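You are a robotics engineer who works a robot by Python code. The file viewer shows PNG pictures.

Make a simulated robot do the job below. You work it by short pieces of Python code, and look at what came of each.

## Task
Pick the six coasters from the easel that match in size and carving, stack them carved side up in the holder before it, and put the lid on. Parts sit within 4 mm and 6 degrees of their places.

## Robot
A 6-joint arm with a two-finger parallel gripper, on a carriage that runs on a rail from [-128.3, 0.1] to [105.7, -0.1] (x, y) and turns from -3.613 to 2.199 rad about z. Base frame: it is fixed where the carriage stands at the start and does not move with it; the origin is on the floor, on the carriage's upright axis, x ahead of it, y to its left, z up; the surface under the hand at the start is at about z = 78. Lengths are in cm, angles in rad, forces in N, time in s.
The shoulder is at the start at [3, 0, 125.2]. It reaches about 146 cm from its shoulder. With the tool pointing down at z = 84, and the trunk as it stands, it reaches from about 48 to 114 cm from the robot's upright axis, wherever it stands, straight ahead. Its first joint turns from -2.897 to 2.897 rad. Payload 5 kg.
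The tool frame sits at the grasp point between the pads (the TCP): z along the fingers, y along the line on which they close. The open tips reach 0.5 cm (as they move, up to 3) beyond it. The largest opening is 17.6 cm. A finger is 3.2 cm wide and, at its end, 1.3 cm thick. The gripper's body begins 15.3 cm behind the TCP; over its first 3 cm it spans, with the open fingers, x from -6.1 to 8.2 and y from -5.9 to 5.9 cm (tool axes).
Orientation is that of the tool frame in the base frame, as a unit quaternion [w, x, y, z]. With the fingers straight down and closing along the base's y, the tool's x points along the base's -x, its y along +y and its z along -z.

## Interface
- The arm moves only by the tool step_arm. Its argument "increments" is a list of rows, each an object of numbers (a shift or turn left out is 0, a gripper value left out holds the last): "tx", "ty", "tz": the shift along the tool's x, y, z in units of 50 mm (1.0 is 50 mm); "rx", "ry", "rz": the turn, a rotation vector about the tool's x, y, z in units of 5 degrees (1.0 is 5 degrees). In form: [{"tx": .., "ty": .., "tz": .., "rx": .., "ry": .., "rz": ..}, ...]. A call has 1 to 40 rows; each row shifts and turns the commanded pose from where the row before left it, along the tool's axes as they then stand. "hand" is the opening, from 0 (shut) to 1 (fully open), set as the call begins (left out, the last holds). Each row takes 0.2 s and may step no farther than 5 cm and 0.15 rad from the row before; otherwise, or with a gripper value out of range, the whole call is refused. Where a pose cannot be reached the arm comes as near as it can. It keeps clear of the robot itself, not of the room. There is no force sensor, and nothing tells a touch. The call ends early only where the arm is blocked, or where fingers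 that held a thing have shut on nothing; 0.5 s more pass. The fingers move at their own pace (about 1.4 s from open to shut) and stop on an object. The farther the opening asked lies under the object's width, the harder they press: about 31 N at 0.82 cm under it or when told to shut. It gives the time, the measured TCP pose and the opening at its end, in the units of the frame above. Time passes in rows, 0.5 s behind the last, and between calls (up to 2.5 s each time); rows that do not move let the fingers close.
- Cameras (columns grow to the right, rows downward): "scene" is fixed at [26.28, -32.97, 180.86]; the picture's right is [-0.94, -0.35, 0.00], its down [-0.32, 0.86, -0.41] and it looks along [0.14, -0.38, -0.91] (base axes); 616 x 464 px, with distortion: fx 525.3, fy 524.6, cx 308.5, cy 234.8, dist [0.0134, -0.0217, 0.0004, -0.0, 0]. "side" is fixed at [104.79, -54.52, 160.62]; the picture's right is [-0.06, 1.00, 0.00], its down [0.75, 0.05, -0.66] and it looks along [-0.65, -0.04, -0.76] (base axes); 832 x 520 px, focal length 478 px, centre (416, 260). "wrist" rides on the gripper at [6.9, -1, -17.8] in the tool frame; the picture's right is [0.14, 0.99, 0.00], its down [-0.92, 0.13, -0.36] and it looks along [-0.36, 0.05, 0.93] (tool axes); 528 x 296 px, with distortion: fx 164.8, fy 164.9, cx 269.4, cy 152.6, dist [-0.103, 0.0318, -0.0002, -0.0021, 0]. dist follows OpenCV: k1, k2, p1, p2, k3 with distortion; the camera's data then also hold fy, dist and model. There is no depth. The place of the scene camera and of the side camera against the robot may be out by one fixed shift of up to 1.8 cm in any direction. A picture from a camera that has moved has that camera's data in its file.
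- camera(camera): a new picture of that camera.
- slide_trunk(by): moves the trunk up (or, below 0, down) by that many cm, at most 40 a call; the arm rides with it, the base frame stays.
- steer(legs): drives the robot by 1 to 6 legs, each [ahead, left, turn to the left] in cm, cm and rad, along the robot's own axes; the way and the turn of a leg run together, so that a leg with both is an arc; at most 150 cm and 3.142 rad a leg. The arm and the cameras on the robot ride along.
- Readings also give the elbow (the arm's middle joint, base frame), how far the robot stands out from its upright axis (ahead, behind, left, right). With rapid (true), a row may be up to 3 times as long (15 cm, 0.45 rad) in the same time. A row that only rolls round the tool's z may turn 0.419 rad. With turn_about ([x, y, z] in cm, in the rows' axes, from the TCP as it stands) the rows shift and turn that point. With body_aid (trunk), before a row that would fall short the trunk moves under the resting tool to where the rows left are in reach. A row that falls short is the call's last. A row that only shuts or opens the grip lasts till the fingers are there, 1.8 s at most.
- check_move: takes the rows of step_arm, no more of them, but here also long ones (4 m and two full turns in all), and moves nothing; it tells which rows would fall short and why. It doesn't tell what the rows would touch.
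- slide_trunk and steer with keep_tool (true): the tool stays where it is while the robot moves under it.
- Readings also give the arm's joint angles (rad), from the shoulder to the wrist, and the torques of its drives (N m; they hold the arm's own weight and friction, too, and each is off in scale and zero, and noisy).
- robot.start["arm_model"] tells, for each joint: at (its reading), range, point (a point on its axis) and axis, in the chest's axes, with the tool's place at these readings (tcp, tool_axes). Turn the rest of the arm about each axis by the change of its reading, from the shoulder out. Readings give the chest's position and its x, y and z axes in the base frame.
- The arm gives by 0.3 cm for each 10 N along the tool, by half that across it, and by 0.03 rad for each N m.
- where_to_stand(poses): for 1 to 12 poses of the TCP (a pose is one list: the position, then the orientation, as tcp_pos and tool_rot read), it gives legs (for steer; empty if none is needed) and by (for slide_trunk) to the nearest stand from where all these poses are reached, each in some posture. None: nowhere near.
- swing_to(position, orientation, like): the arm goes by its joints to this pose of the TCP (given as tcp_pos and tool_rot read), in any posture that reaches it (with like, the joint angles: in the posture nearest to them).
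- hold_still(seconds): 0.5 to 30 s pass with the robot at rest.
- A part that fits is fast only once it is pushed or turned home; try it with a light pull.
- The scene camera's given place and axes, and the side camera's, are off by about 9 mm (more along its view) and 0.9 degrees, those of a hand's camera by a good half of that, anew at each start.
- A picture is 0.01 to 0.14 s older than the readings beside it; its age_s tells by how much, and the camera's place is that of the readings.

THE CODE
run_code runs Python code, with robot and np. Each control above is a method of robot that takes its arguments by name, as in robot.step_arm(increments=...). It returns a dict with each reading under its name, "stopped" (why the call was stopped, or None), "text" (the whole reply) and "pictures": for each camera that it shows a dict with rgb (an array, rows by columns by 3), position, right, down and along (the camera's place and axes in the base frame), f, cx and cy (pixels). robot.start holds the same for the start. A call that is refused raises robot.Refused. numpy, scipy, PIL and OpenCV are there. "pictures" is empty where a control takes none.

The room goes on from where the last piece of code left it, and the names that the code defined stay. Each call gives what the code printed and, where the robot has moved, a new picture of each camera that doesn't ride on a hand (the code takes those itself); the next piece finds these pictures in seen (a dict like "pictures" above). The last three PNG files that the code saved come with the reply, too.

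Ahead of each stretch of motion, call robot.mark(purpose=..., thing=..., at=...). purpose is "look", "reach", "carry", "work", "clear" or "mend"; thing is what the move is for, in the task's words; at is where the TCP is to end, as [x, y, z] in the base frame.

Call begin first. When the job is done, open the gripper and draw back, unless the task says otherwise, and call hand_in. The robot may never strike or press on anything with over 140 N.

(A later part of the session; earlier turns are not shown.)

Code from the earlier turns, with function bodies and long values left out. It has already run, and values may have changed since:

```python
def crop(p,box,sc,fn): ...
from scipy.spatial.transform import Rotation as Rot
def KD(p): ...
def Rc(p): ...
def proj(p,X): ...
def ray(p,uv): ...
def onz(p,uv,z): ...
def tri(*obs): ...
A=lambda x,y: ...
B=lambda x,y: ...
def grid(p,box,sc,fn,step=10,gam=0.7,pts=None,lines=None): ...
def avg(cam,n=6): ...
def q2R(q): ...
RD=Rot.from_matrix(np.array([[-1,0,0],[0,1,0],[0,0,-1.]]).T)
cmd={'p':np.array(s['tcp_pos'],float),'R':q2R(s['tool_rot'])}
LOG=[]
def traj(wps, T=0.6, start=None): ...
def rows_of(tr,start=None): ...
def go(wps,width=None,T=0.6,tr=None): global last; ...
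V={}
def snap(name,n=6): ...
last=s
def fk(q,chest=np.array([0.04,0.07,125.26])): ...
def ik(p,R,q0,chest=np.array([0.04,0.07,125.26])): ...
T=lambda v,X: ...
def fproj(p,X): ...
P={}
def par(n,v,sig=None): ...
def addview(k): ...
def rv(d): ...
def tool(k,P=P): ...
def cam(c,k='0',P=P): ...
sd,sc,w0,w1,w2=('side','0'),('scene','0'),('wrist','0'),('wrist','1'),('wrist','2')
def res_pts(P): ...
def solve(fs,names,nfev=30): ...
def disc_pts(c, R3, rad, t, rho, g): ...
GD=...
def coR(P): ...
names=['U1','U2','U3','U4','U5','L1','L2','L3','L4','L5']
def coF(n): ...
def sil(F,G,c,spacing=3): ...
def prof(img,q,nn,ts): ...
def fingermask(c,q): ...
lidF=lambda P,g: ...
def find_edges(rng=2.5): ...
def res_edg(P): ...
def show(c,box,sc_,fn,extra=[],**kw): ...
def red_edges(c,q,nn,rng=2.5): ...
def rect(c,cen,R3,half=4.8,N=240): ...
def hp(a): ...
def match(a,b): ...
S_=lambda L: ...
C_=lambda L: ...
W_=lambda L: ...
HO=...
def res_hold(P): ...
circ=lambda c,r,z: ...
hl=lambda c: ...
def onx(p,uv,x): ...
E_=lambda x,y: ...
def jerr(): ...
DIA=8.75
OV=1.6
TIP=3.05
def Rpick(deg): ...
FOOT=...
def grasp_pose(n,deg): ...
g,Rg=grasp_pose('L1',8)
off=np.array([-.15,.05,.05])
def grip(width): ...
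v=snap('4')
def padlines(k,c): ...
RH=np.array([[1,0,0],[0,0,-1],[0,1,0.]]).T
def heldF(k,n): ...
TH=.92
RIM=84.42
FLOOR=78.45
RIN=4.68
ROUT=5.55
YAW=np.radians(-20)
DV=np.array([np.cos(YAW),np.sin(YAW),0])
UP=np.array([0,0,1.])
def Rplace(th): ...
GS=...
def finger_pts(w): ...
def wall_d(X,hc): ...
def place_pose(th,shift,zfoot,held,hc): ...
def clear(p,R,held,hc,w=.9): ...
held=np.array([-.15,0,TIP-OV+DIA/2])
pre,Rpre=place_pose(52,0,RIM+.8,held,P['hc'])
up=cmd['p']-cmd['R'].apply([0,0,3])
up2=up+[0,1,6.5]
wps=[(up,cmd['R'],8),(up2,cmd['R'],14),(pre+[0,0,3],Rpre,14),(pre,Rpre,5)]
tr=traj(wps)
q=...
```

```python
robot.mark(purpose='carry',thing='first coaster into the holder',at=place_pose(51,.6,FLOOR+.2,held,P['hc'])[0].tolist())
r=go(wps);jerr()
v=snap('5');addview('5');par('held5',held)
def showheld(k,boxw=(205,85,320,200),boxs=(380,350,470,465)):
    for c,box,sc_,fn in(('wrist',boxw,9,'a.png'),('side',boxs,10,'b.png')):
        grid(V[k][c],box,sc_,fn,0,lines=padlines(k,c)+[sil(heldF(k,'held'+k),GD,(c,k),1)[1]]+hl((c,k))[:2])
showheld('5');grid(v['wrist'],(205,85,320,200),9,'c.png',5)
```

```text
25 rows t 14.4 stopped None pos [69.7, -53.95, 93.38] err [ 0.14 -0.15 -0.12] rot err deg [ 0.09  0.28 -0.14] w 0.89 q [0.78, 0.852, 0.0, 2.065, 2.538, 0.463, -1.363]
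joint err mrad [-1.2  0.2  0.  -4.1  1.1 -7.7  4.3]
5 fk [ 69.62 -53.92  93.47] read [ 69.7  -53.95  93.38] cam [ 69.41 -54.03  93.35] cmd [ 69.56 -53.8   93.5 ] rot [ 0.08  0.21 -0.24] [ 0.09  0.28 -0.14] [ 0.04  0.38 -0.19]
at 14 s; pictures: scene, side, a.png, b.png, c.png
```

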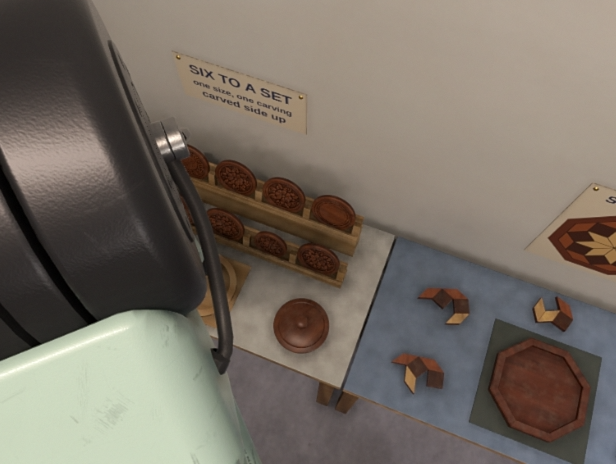

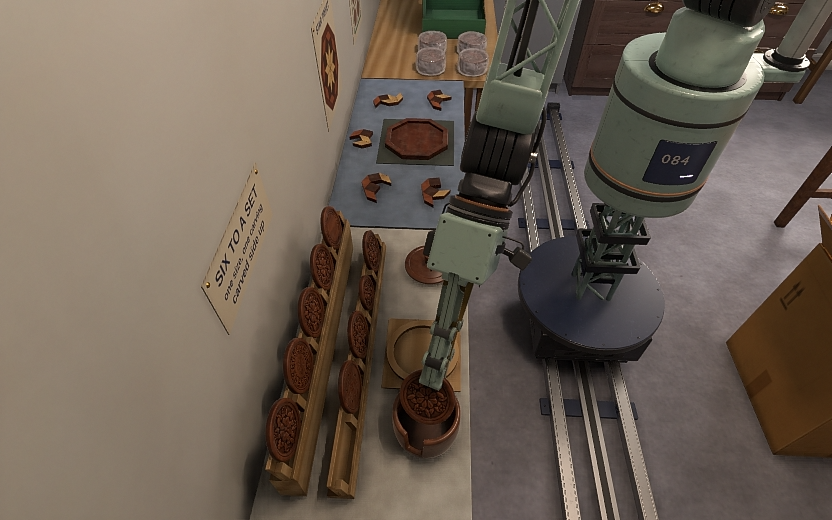

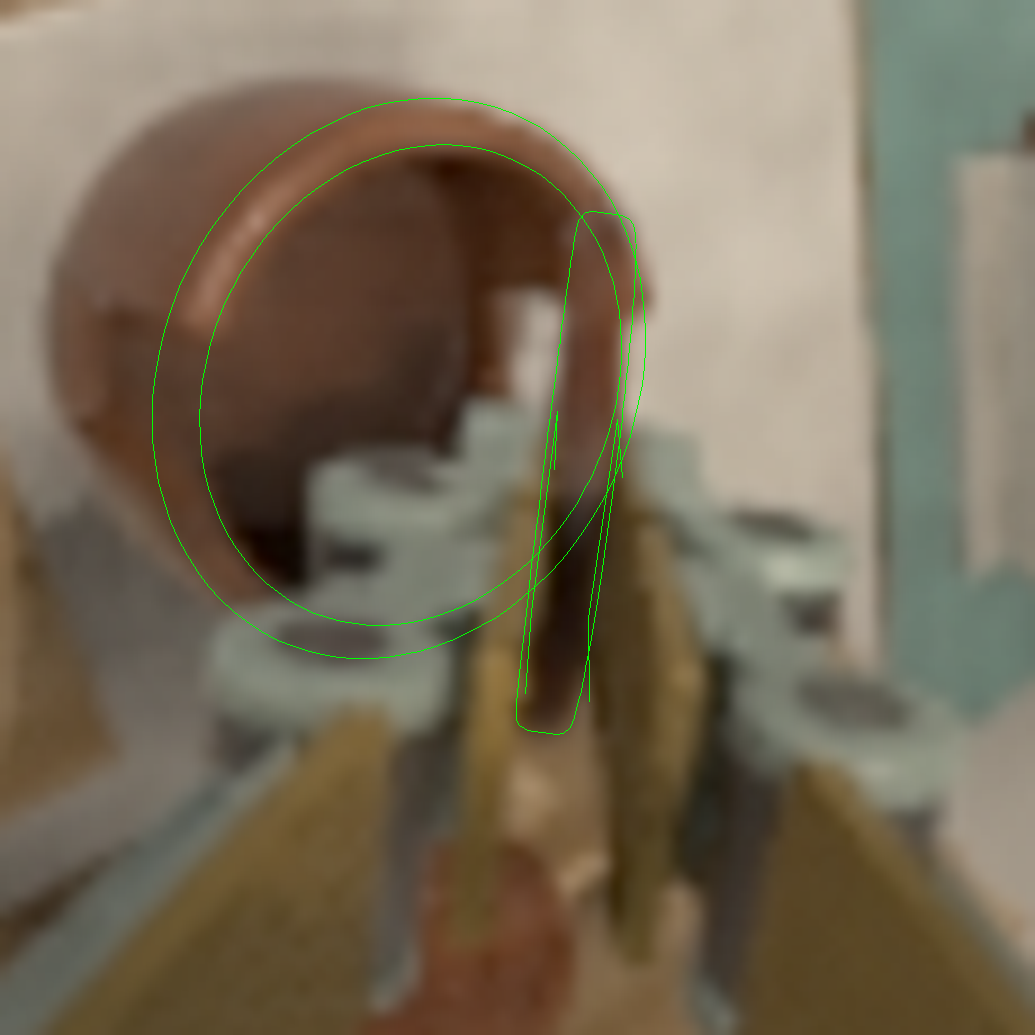

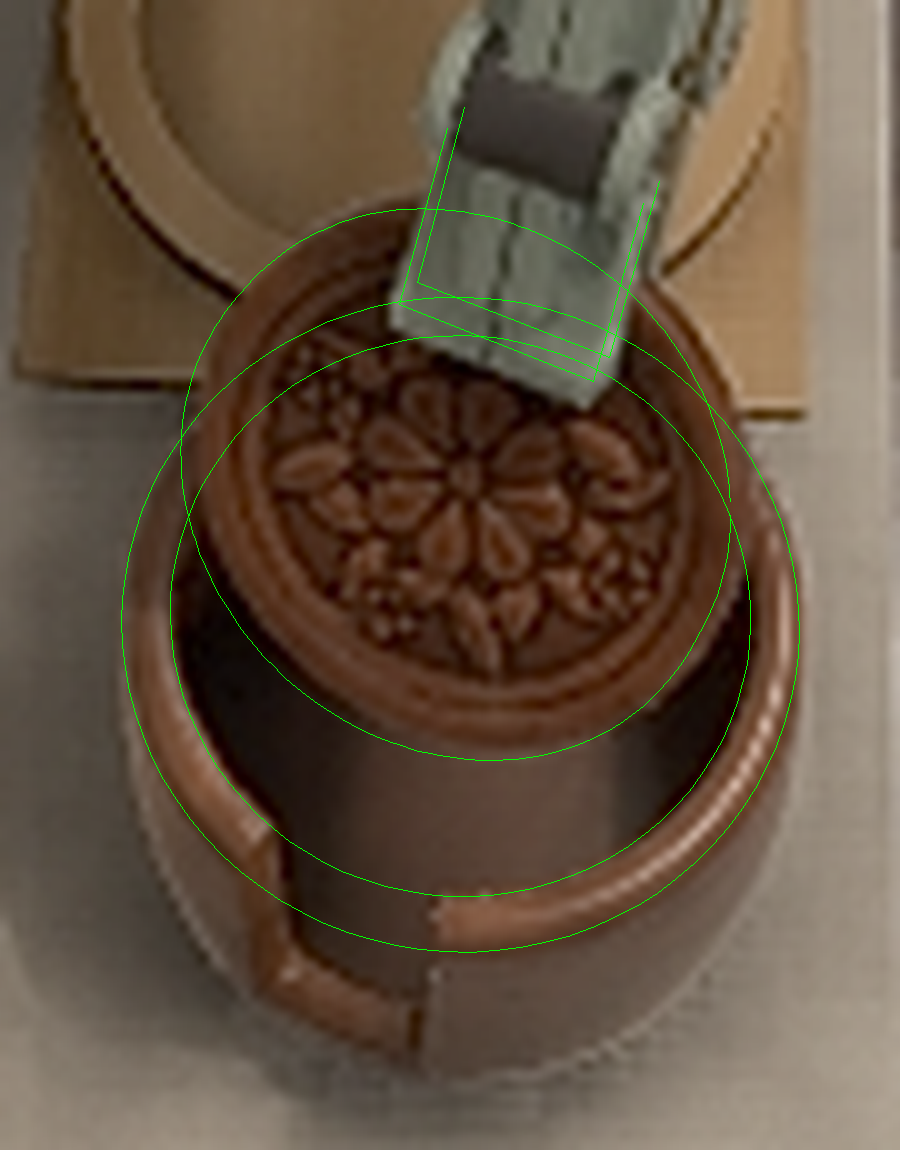

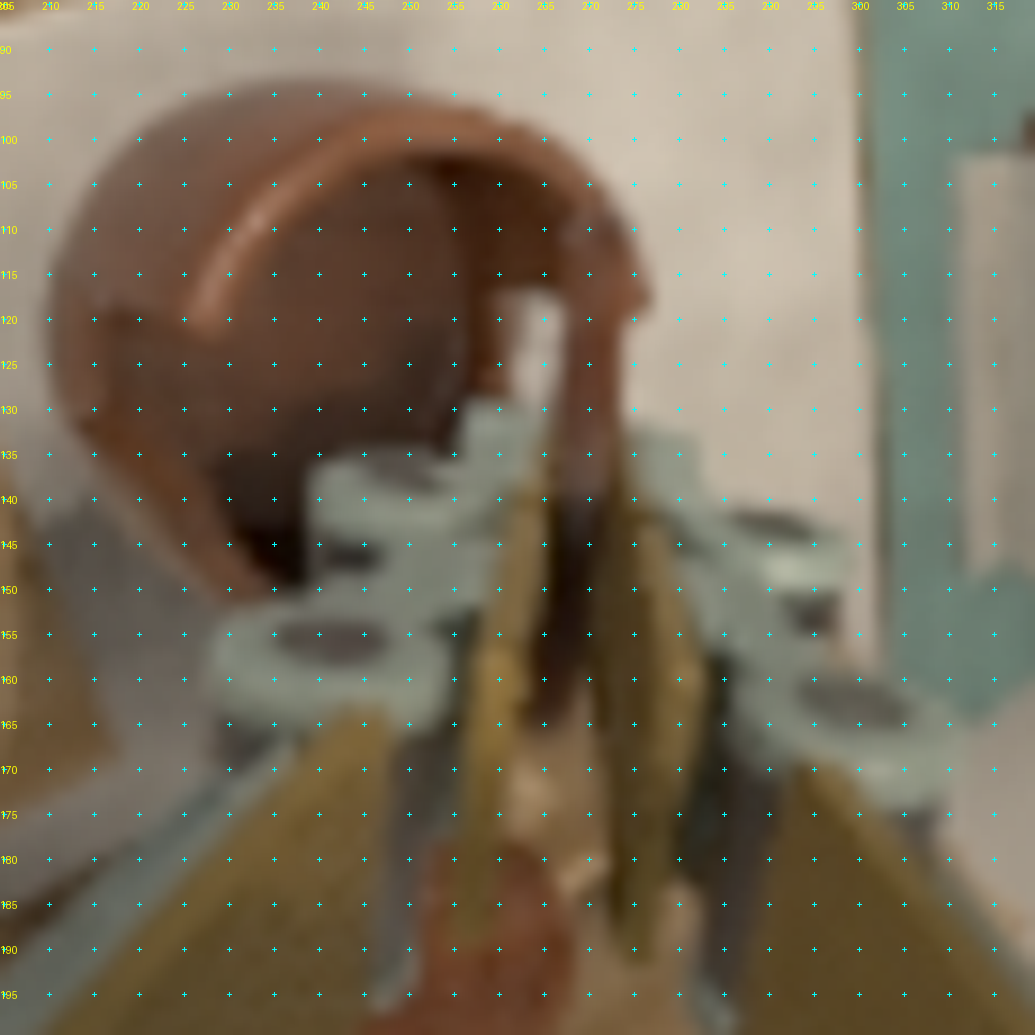

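```python
w5=('wrist','5');s5=('side','5')
Z_=lambda box,sc_:(lambda L:np.array([(box[0]+x/sc_-.5,box[1]+y/sc_-.5) for x,y in L]))
W5=Z_((205,85),9)
HO['in'][w5]=W5([(228,320),(255,255),(310,200),(380,163),(450,153),(520,168),(560,198),(235,520),(270,578)])
HO['out'][w5]=W5([(450,103),(520,120),(580,160),(625,220),(652,295),(182,300),(215,220),(280,155),(360,113)])
HO['fl'][w5]=W5([(440,185),(462,240),(472,300),(468,370)])
par('held5',[0,0,5.6],[.5,.03,.5]);par('tipc',[3.0],.2)
BOSS={'5':(426.3,397.3)}
def res5(P):
    t,R=tool('5',P);r=[];cs=cam(*s5,P=P);cw=cam(*w5,P=P)
    r.append((fproj(cs,t+R@(P['held5']+[0,.38,0]))[0]-BOSS['5'])/.3)
    z=P['tipc'][0]
    for X,uv in(([-1.55,1.65,z-.05],(418.7,382.3)),([1.55,1.65,z-.05],(438.3,390.2))): r.append((fproj(cs,t+R@np.array(X))[0]-uv)/.5)
    for X,uv in(([1.55,-1.7,z-.05],(256.3,128.8)),([1.55,1.7,z-.05],(282,133))): r.append((fproj(cw,t+R@np.array(X))[0]-uv)/.5)
    uv=fproj(cw,heldF('5','held5')(P,GS));r.append([(uv[:,1].max()-165.8)/.5,(uv[:,1].min()-108)/.8])
    t4,R4=tool('4',P);c=t4+R4@P['held5'];r.append([(c[0]-P['L1'][0])/.1,(c[2]-P['L1'][2]-.05)/.15])
    return np.concatenate(r)
fs=[res_pts,res_edg,res_hold,res5]
SG,o=solve(fs,[n for n in P if n!='held4'],15)
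for n in ['side','scene','he','v2','v4','v5','tip','tipc','sq_a','sq_c','tab_f','tack1','hc','hr','hz','held5']+names+['lean','thick','lid','lidt']: print(n,P[n],'+-',SG[n])
print(res5(P));t,R=tool('5');print('coaster centre',t+R@P['held5'])
showheld('5');grid(V['5']['wrist'],(0,0,528,296),2.8,'c.png',20,gam=0.9)
```

```text
side [-0.26 -0.12 -1.7  -0.34 -0.54 -0.41] +- [0.16 0.19 0.19 0.14 0.12 0.09]
scene [ 0.93 -0.34 -0.37  0.49  0.6   0.89] +- [0.29 0.33 0.22 0.2  0.14 0.1 ]
he [-0.08  0.14 -0.86 -0.19 -0.28  0.25] +- [0.05 0.05 0.12 0.14 0.13 0.1 ]
v2 [ 0.02 -0.04  0.04 -0.   -0.02 -0.06] +- [0.06 0.06 0.07 0.1  0.1  0.09]
v4 [ 0.03  0.   -0.03 -0.   -0.01 -0.  ] +- [0.07 0.08 0.08 0.12 0.12 0.12]
v5 [-0.06  0.06  0.03 -0.01  0.07  0.  ] +- [0.07 0.07 0.07 0.12 0.13 0.12]
tip [1.6  0.04 3.04] +- [0.02 0.03 0.13]
tipc [2.97] +- [0.12]
sq_a [ 66.16 -63.65  77.84] +- [0.1  0.1  0.15]
sq_c [ 51.12 -49.15  77.85] +- [0.11 0.1  0.15]
tab_f [ 25.39 -47.49  77.55] +- [0.12 0.12 0.21]
tack1 [ 69.57 -82.89 111.65] +- [0.09 0.11 0.15]
hc [ 72.86 -55.19] +- [0.07 0.07]
hr [4.69 5.5  4.39] +- [0.02 0.02 0.06]
hz [84.45 84.25 79.07] +- [0.13 0.13 0.2 ]
held5 [-0.03 -0.01  5.48] +- [0.05 0.03 0.12]
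U1 [ 79.07 -75.77  89.99   4.37] +- [0.07 0.07 0.14 0.03]
U2 [ 68.85 -75.74  90.07   4.36] +- [0.06 0.07 0.13 0.02]
U3 [ 58.65 -75.7   90.15   4.35] +- [0.07 0.07 0.13 0.03]
U4 [ 48.45 -75.62  90.29   4.35] +- [0.08 0.07 0.14 0.04]
U5 [ 38.28 -75.65  90.16   4.37] +- [0.08 0.07 0.14 0.03]
L1 [ 79.09 -68.23  83.41   4.4 ] +- [0.07 0.07 0.14 0.03]
L2 [ 68.86 -68.18  83.51   4.39] +- [0.07 0.07 0.14 0.03]
L3 [ 58.68 -68.19  83.46   4.33] +- [0.07 0.07 0.14 0.03]
L4 [ 48.47 -67.95  82.7    3.47] +- [0.08 0.07 0.15 0.04]
L5 [ 38.26 -68.08  83.62   4.4 ] +- [0.08 0.07 0.15 0.03]
lean [13.17  0.27] +- [0.35 0.22]
thick [1.13 0.27] +- [0.05 0.03]
lid [ 36.94 -55.78  78.63   5.51] +- [0.08 0.08 0.15 0.02]
lidt [0.24 0.22] +- [0.13 0.05]
[-0.37  0.3  -0.46  0.21 -1.38 -0.48  1.26  1.3   0.37 -0.52  0.48 -0.85 -0.41  0.87]
coaster centre [ 72.64 -55.09  89.08]
at 14 s; pictures: a.png, b.png, c.png
```

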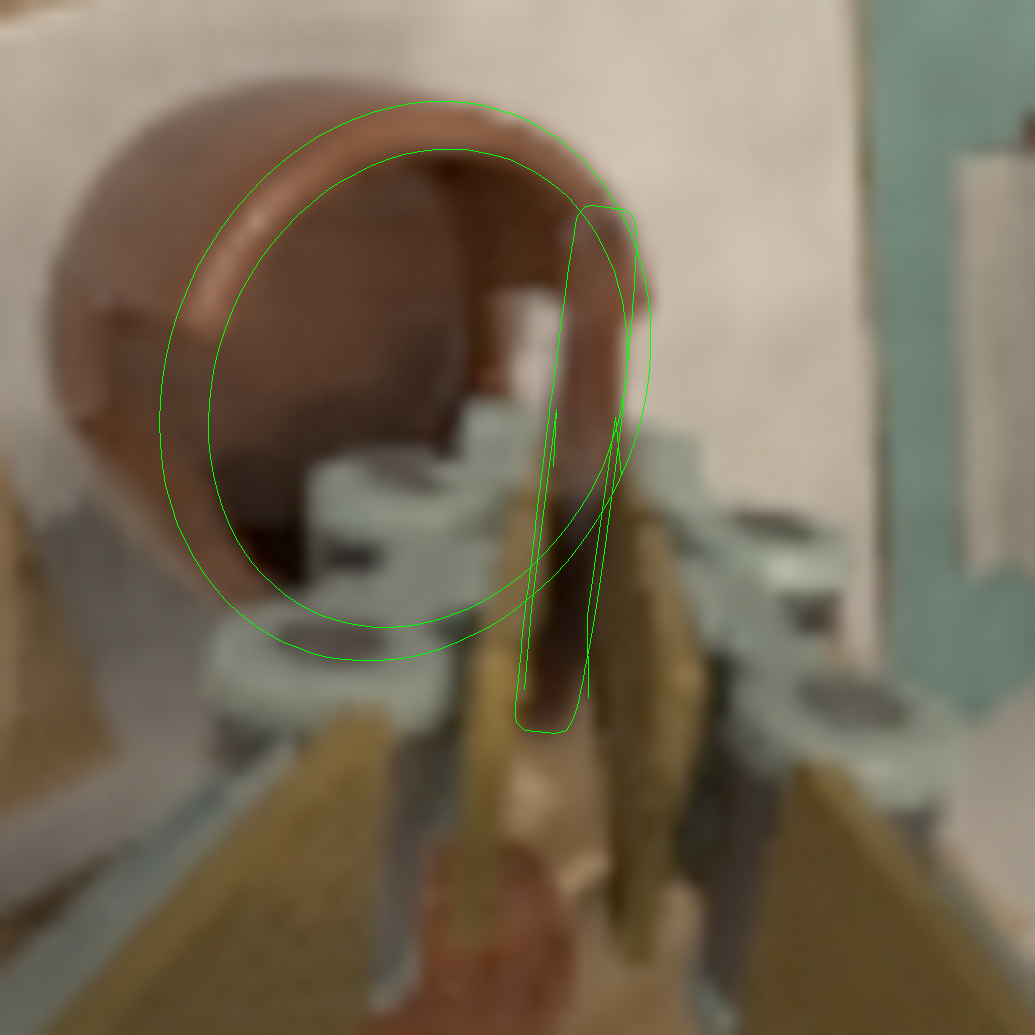

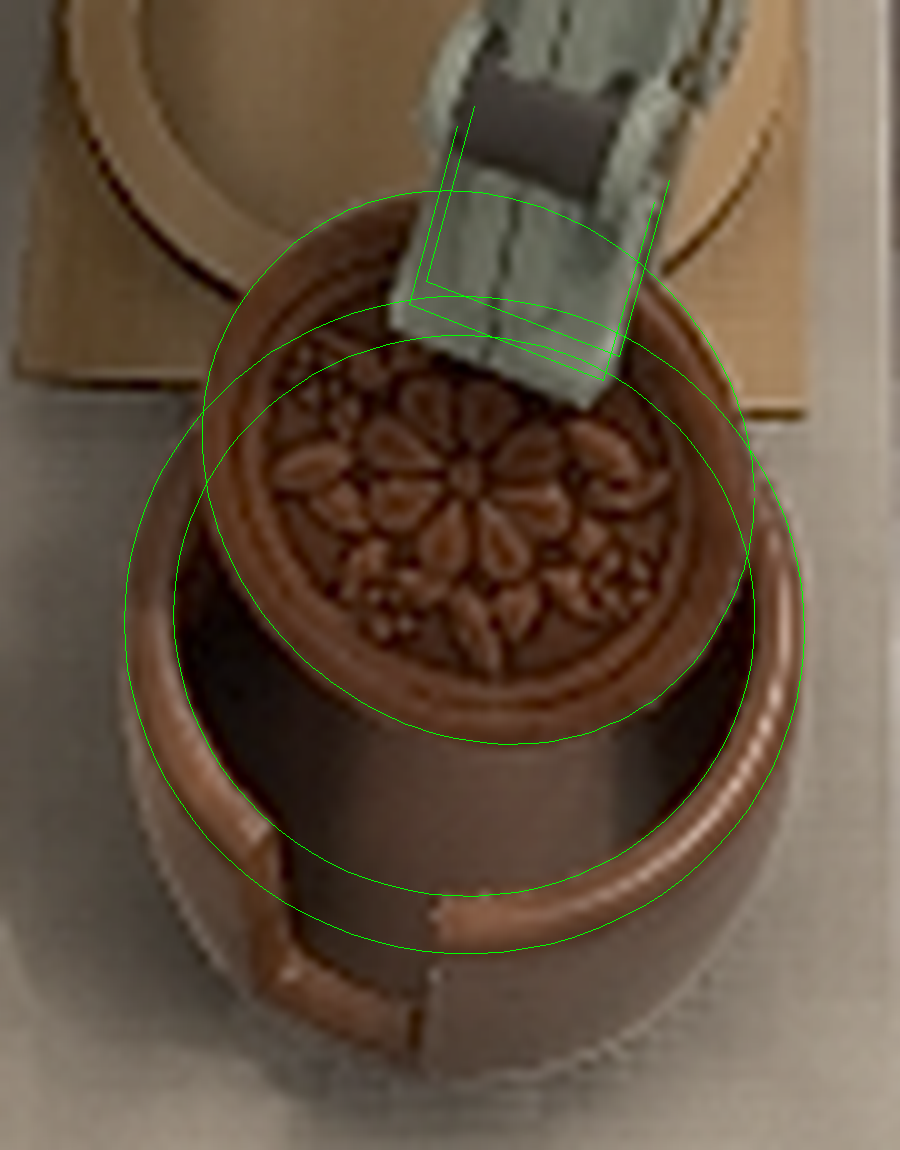

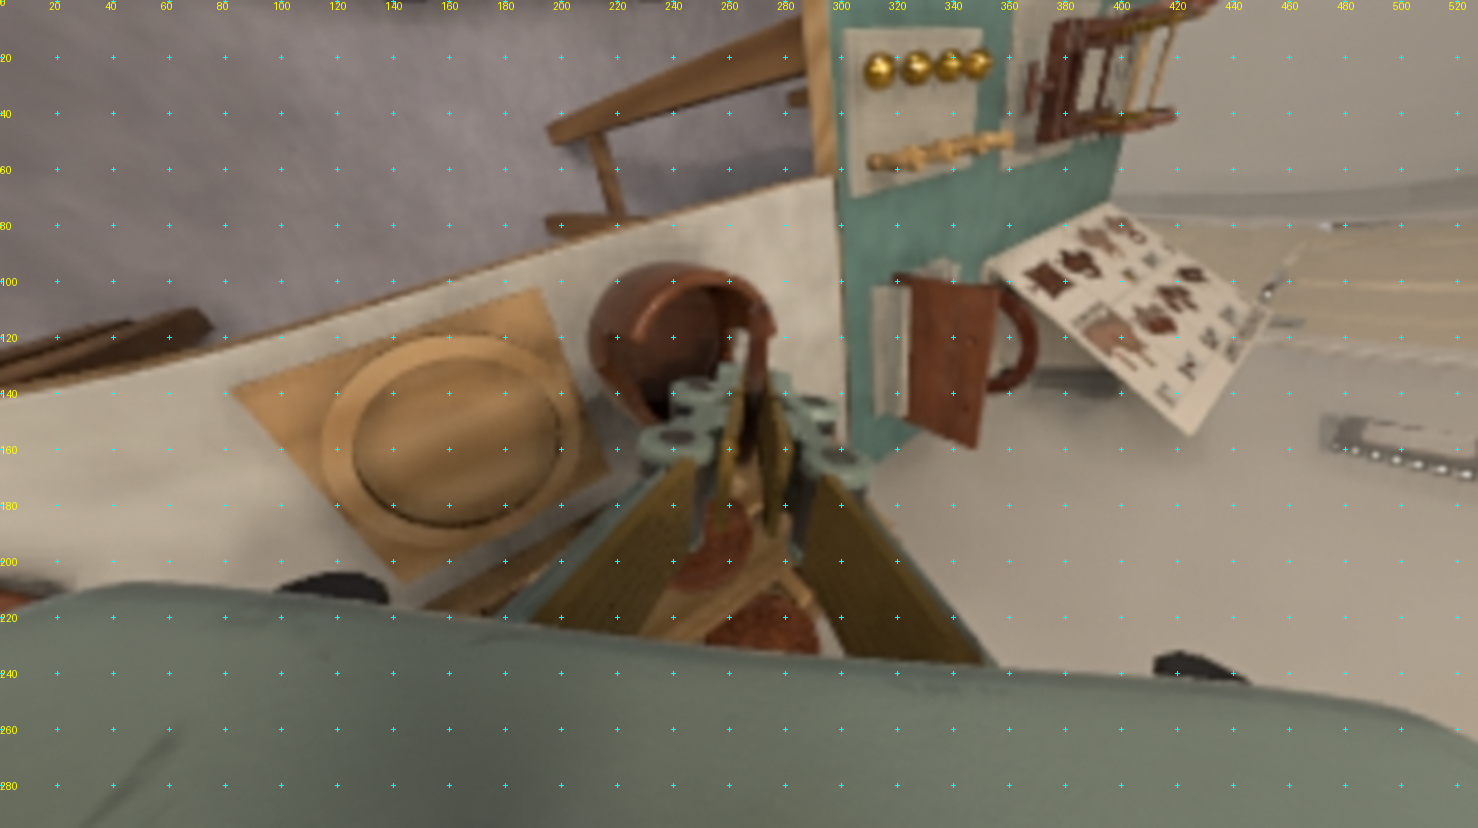

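```python
TIP=3.0;RIM=84.57;FLOOR=78.68;TH=.9
held=P['held5'].copy();t,R=tool('5');bias=(t+R@held)-(cmd['p']+cmd['R'].apply(held));print('bias',bias)
def plan(k,held,hc,zgap=.15,fclear=.25,marg=.14):
    for th in np.arange(15,60,1.):
        zf=FLOOR+k*TH+zgap
        sh=max([x for x in np.arange(0,1.2,.05) if clear(*place_pose(th,x,zf,held,hc),held,hc)[0]>marg] or [0])
        p,R=place_pose(th,sh,zf,held,hc)
        if clear(p,R,held,hc,1.6)[1]>fclear: return th,sh,zf
for k in range(6): print(k,plan(k,held,P['hc']))
th,sh,zf=plan(0,held,P['hc'])
a,Ra=place_pose(th,.25,zf+1.5,held,P['hc']);b,Rb=place_pose(th,sh,zf,held,P['hc'])
r=go([(a-.6*bias,Ra,5),(b-.6*bias,Rb,2.5)]);jerr()
v=snap('6');addview('6');par('held6',held);showheld('6',(205,85,320,200),(380,360,470,465));print(last['joint torques'],LOG[-2][1]['joint torques'])
```

```text
bias [-0.08 -0.11 -0.09]
0 (np.float64(50.0), np.float64(0.65), 78.83000000000001)
1 (np.float64(45.0), np.float64(0.6000000000000001), 79.73000000000002)
2 (np.float64(39.0), np.float64(0.5), 80.63000000000001)
3 (np.float64(33.0), np.float64(0.45), 81.53000000000002)
4 (np.float64(28.0), np.float64(0.4), 82.43)
5 (np.float64(22.0), np.float64(0.30000000000000004), 83.33000000000001)
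12 rows t 17.2 stopped None pos [70.17, -54.24, 86.64] err [-0.05 -0.12 -0.05] rot err deg [-0.05  0.38 -0.15] w 0.89 q [0.78, 0.967, 0.0, 2.046, 2.637, 0.579, -1.477]
joint err mrad [-3.3 -2.1  0.  -2.   5.2 -8.2 -0.6]
6 fk [ 70.32 -54.1   86.76] read [ 70.17 -54.24  86.64] cam [ 70.22 -54.24  86.6 ] cmd [ 70.22 -54.12  86.69] rot [-0.03  0.27 -0.11] [-0.05  0.38 -0.15] [ 0.    0.35 -0.16]
[-0.61, -47.62, -1.45, -7.11, -0.23, 3.27, 0.34] [0.95, -47.72, -2.13, -9.94, -0.26, 3.42, 0.44]
at 17 s; pictures: scene, side, a.png, b.png
```

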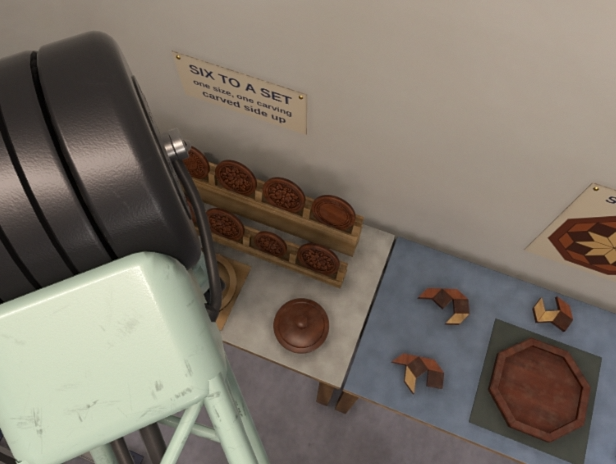

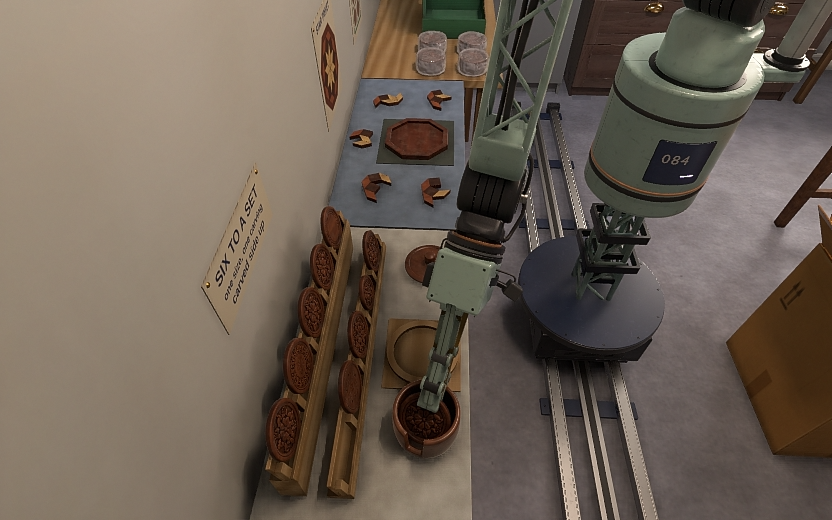

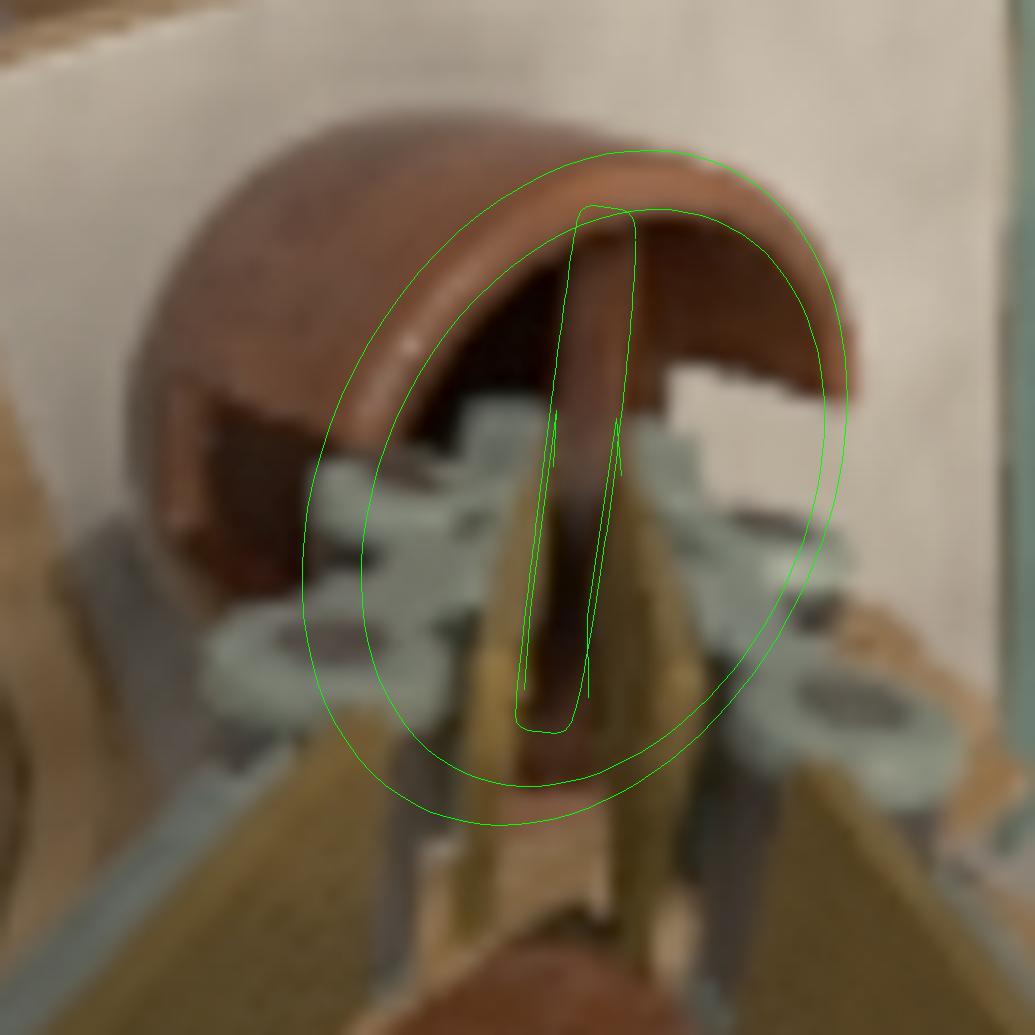

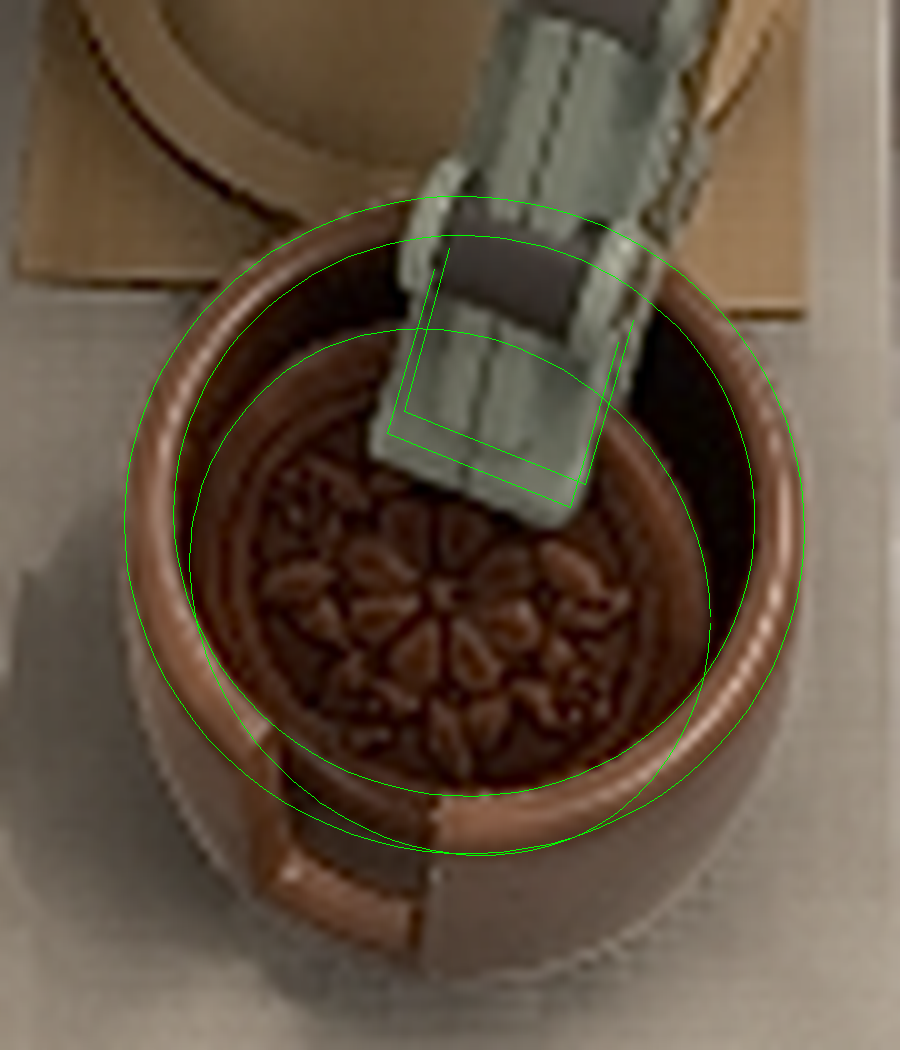

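```python
def out_wps(hc):
    p,R=cmd['p'].copy(),cmd['R']
    dip=max([d for d in np.arange(0,.9,.1) if min(clear(p+R.apply([0,-d*f,-1.7*f]),R,held,hc,1.7)[1] for f in(.4,.7,1))>.25] or [0])
    print('dip',dip)
    return [(p+R.apply([0,-dip,-1.7]),R,2.5),(p+R.apply([0,-dip,-3]),R,4),(p+R.apply([0,0,-7])+[0,0,2],R,12)]
w=out_wps(P['hc'])
robot.mark(purpose='clear',thing='first coaster in the holder',at=w[-1][0].tolist())
grip(1.7);v=snap('7',3)
go(w,T=.4);v=snap('8',3);addview('8')
grid(V['7']['wrist'],(205,85,320,200),7,'a.png',0)
grid(v['wrist'],(190,70,320,200),7,'b.png',0)
grid(v['side'],(380,360,470,465),10,'c.png',0,lines=hl(sd)[:2]+[fproj(cam(*sd),circ(P['hc'],DIA/2,FLOOR+TH))])
```

```text
dip 0.0
1 rows t 18.0 stopped None pos [70.18, -54.24, 86.62] err [-0.04 -0.12 -0.07] rot err deg [ 0.15 -0.1  -0.22] w 1.68 q [0.784, 0.97, 0.0, 2.047, 2.628, 0.588, -1.47]
10 rows t 20.4 stopped None pos [65.92, -52.79, 94.05] err [-0.07 -0.21 -0.  ] rot err deg [ 0.15 -0.1  -0.22] w 1.68 q [0.817, 0.838, 0.0, 2.162, 2.58, 0.576, -1.449]
8 fk [ 65.89 -52.77  93.95] read [ 65.92 -52.79  94.05] cam [ 65.84 -52.81  93.95] cmd [ 65.99 -52.58  94.05] rot [ 0.14 -0.13 -0.24] [ 0.15 -0.1  -0.22] [ 0.05 -0.16 -0.08]
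at 20 s; pictures: scene, side, a.png, b.png, c.png
```

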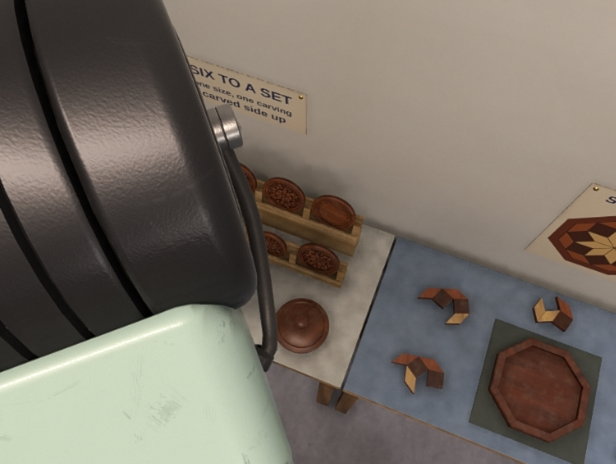

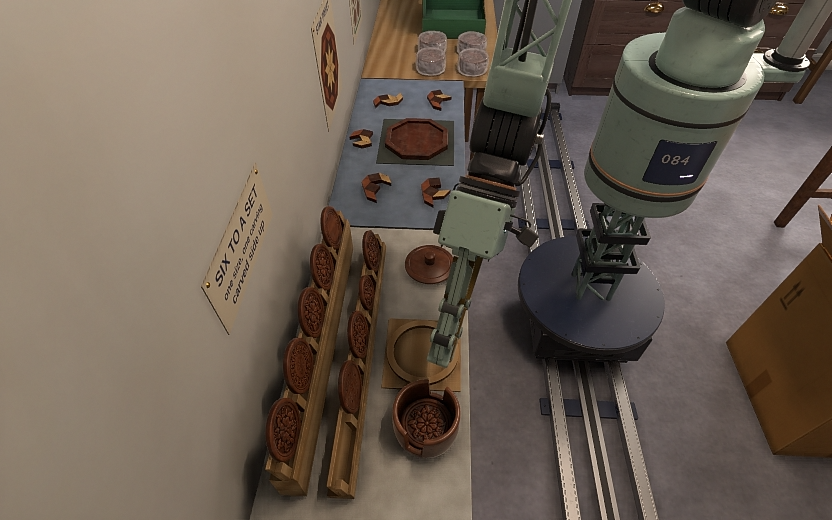

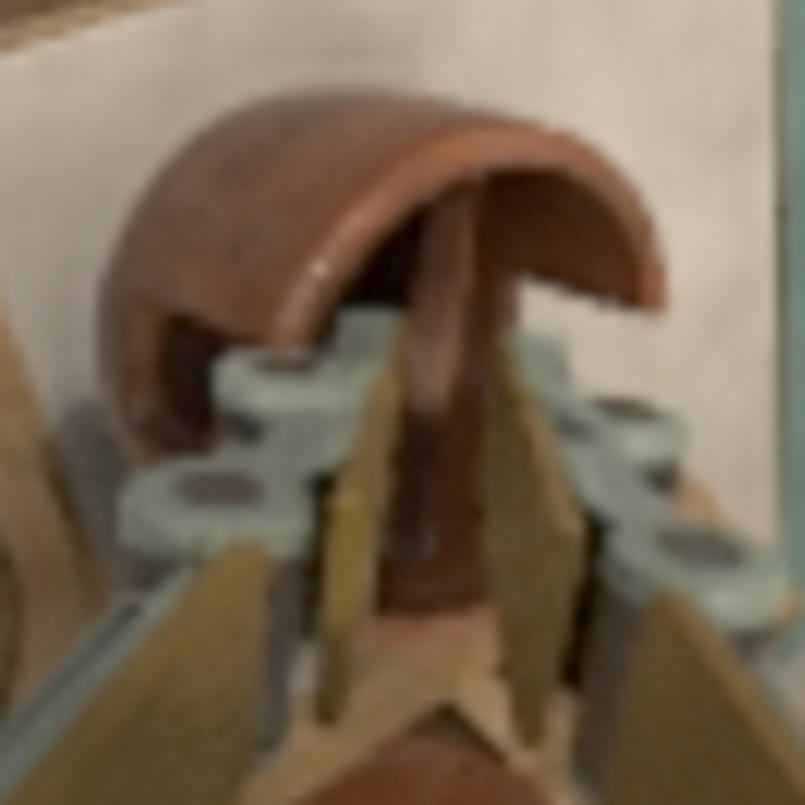

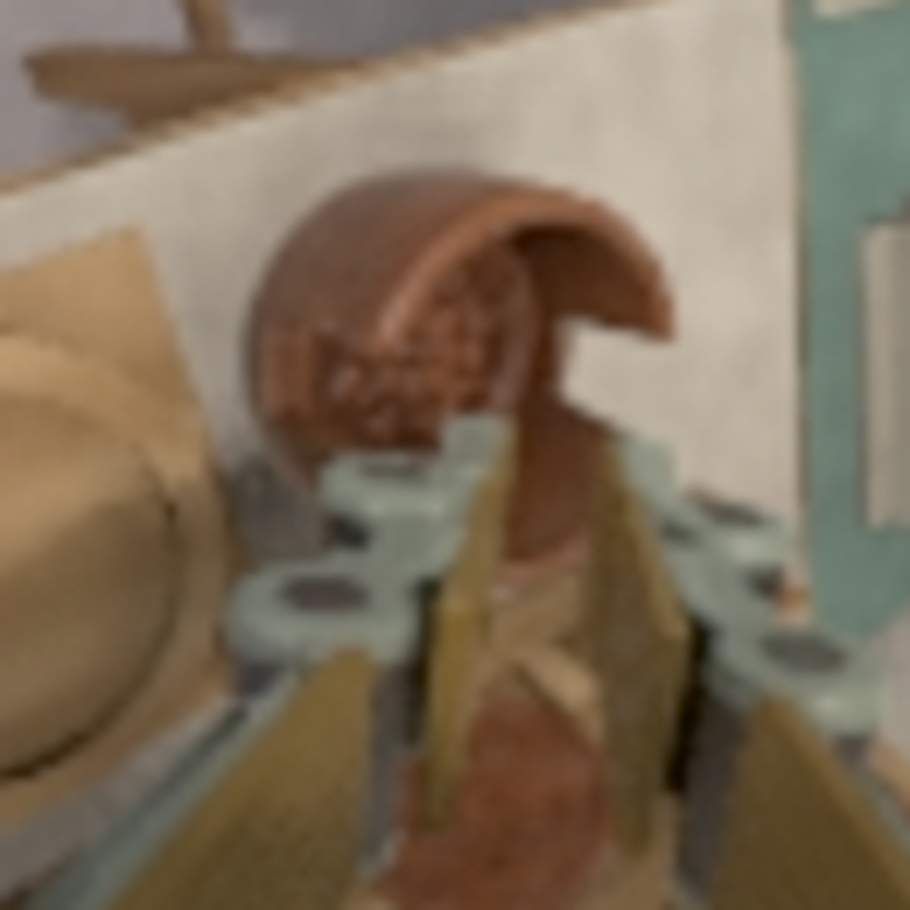

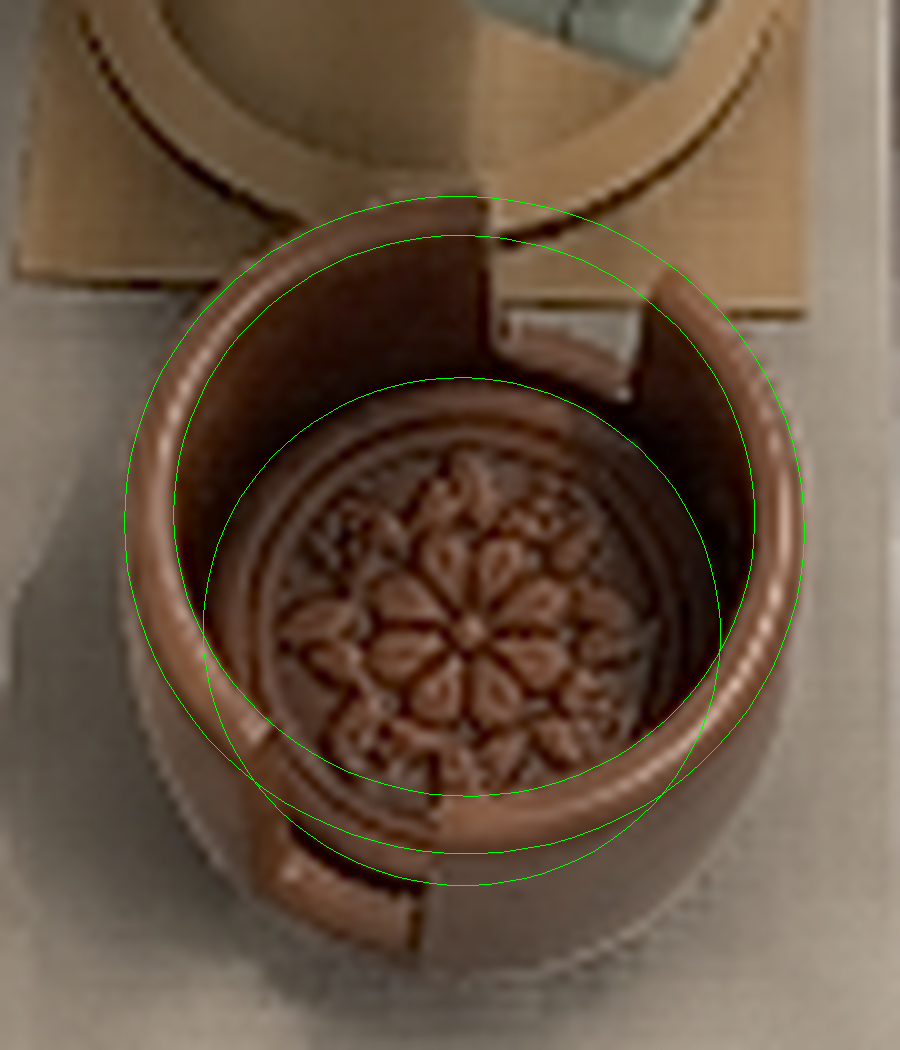

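```python
FOOT={'L3':(58.68,-67.13,79.23),'L5':(38.27,-67.08,79.28),'U1':(79.07,-74.7,85.8),'U3':(58.66,-74.66,85.87),'U4':(48.46,-74.62,85.92)}
left=set(names)-{'L1'}
def boxpts(lo,hi,n=7): 
    g=np.array(np.meshgrid(*[np.linspace(a,b,n) for a,b in zip(lo,hi)])).reshape(3,-1).T;return g
BODY=np.vstack([boxpts((-4.2,-5.9,-24.5),(4.2,5.9,-15.3)),boxpts((-6.1,-1.6,-20),(-4,1.6,-15.3),3),boxpts((4,-3,-23),(10,1.5,-16.5),3)])
SPH=np.array([[np.cos(a)*np.cos(b),np.sin(a)*np.cos(b),np.sin(b)] for a in np.arange(0,6.28,.26) for b in np.arange(-1.57,1.6,.26)])*6.2+[0,0,-33.3]
def boxd(X,lo,hi):
    d=np.maximum(np.array(lo)-X,X-np.array(hi));return (np.linalg.norm(np.maximum(d,0),axis=1)+np.minimum(d.max(1),0)).min()
def audit(tr,w,heldv=None,skip=()):
    res={};F=np.vstack([finger_pts(w),finger_pts(w)*[0,1,1],BODY,SPH]);R3=coR(P);q=last['joint angles'];qs=[]
    H=None if heldv is None else disc_pts(heldv,RH,DIA/2,TH,.1,GS)
    for p,R in tr:
        X=p+R.apply(F);q,e=ik(p,R,q);qs.append(q)
        d={'wall':X[:,1].min()+82.9,'table':X[:,2].min()-78.5,'easelL':boxd(X,(32.5,-70.4,77),(84.9,-66,83.4)),'easelU':min(boxd(X,(32.5,-77.7,77),(84.9,-73.4,86.8)),boxd(X,(32.5,-77.2,77),(84.9,-74.9,90)))}
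        if H is not None: X=np.vstack([X,p+R.apply(H)])
        d['holder']=wall_d(X,P['hc']);d['lid']=boxd(X,(31.4,-61.3,77),(42.5,-50.2,82))
        for n in left:
            if n in skip: continue
            Y=(X-P[n][:3])@R3;a=np.hypot(Y[:,0],Y[:,1])-P[n][3];b=np.abs(Y[:,2])-.5;d[n]=np.where((a>0)&(b>0),np.hypot(a,b),np.maximum(a,b)).min()
        for k in d: res[k]=min(res.get(k,99),d[k])
    qs=np.array(qs);print(len(tr),'rows',{k:round(float(x),2) for k,x in res.items() if x<4},'qmin',qs.min(0),'qmax',qs.max(0),'dq',np.abs(np.diff(qs,axis=0)).max(0),robot.check_move(increments=rows_of(tr))['text'])
    return min(res.values())
def reach_wps(n,deg):
    g,Rg=grasp_pose(n,deg);g=g+[0,.05,.08]
    return g,[(g-Rg.apply([0,0,5.5]),Rg,18),(g-Rg.apply([0,0,1.5]),Rg,7),(g,Rg,4)]
g,w=reach_wps('L3',8)
assert audit(traj(w),4.2)>.4
robot.mark(purpose='reach',thing='second matching coaster on the easel',at=g.tolist())
go(w,width=4.2);v=snap('9',3);addview('9');grid(v['wrist'],(200,80,340,210),6,'a.png',0,lines=padlines('9','wrist')+[sil(coF('L3'),GD,('wrist','9'),1)[1]])
```

```text
23 rows {'wall': 3.04, 'easelL': 2.64, 'easelU': 1.23, 'L3': 0.69, 'U3': 1.43} qmin [ 0.82  0.83  0.    1.39  0.11  0.45 -1.45] qmax [ 0.96  1.03  0.    2.16  2.55  0.88 -0.79] dq [0.03 0.01 0.   0.06 0.26 0.05 0.12] every row is in reach
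23 rows t 25.4 stopped None pos [58.7, -68.51, 89.29] err [ 0.02 -0.02 -0.07] rot err deg [-0.09 -0.1  -0.24] w 4.16 q [0.922, 1.026, 0.0, 1.407, 0.117, 0.822, -1.0]
9 fk [ 58.65 -68.54  89.3 ] read [ 58.7  -68.51  89.29] cam [ 58.77 -68.56  89.35] cmd [ 58.68 -68.49  89.36] rot [-0.02 -0.06 -0.37] [-0.09 -0.1  -0.24] [ 0.01 -0.02 -0.2 ]
at 25 s; pictures: scene, side, a.png
```

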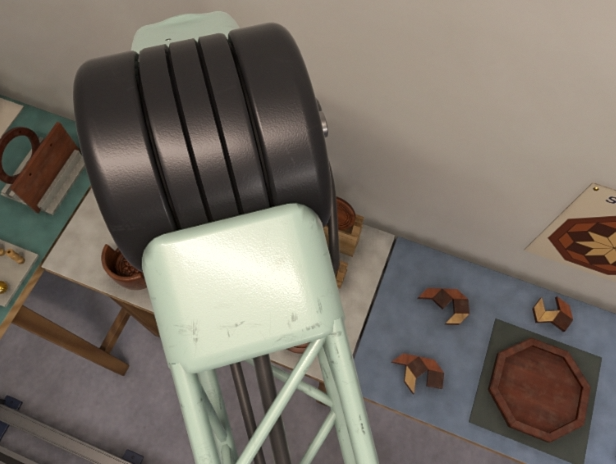

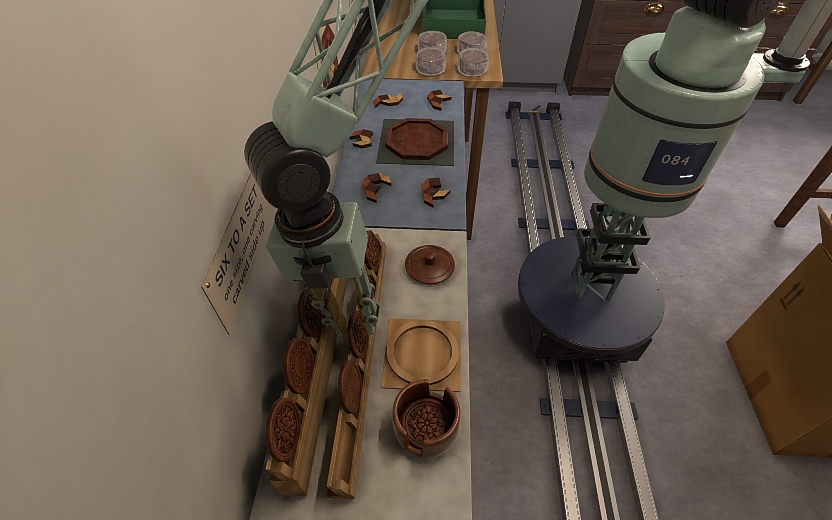

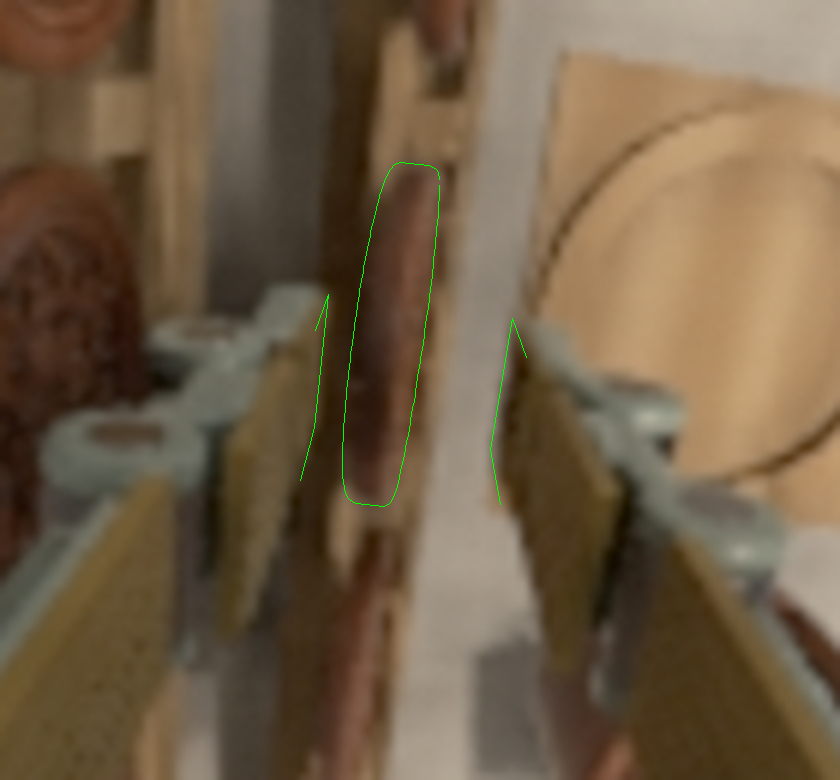

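```python
BIAS=np.array([-.04,-.1,-.07])
def take(n,k,key,nth):
    global held,PL
    r=grip(0);assert .75<r['width']<1.05
    left.discard(n);held=np.array([0,0,TIP-OV+DIA/2]);PL=plan(k,held,P['hc']);th,sh,zf=PL
    pre,Rpre=place_pose(th,0,RIM+.8,held,P['hc']);pre=pre-BIAS
    up=cmd['p']-cmd['R'].apply([0,0,3]);up2=up+[0,1.2,6 if n[0]=='L' else 4]
    w=[(up,cmd['R'],8),(up2,cmd['R'],14)]
    if n[0]=='U': w.append((up2+[0,7,0],cmd['R'],16))
    w+=[(pre+[0,0,3],Rpre,18),(pre,Rpre,5)]
    assert audit(traj(w),.9,held)>.6
    robot.mark(purpose='carry',thing=nth+' coaster into the holder',at=place_pose(th,sh,zf,held,P['hc'])[0].tolist())
    go(w);snap(key,4);addview(key);par('held'+key,held);showheld(key);print(PL)
take('L3',1,'10','second')
```

```text
1 rows t 26.3 stopped None pos [58.69, -68.5, 89.26] err [ 0.01 -0.01 -0.1 ] rot err deg [-0.09 -0.1  -0.24] w 0.89 q [0.922, 1.026, 0.0, 1.407, 0.119, 0.822, -1.002]
25 rows {'wall': 3.46, 'easelL': 3.02, 'easelU': 2.88, 'holder': 1.87, 'L2': 1.41, 'L4': 2.43, 'U3': 3.1} qmin [ 0.81  0.83  0.    1.4   0.11  0.5  -1.49] qmax [ 0.96  1.02  0.    2.14  2.62  0.89 -0.81] dq [0.03 0.03 0.   0.06 0.25 0.05 0.11] every row is in reach
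25 rows t 31.6 stopped None pos [69.1, -53.91, 92.97] err [ 0.04 -0.22  0.08] rot err deg [-0.11  0.07 -0.16] w 0.89 q [0.803, 0.89, 0.0, 2.129, 2.628, 0.675, -1.489]
10 fk [ 69.23 -53.77  92.92] read [ 69.1  -53.91  92.97] cam [ 69.02 -53.83  92.92] cmd [ 69.06 -53.69  92.89] rot [-0.09  0.14 -0.09] [-0.11  0.07 -0.16] [-0.02  0.2  -0.1 ]
(np.float64(45.0), np.float64(0.6000000000000001), 79.73000000000002)
at 32 s; pictures: scene, side, a.png, b.png
```

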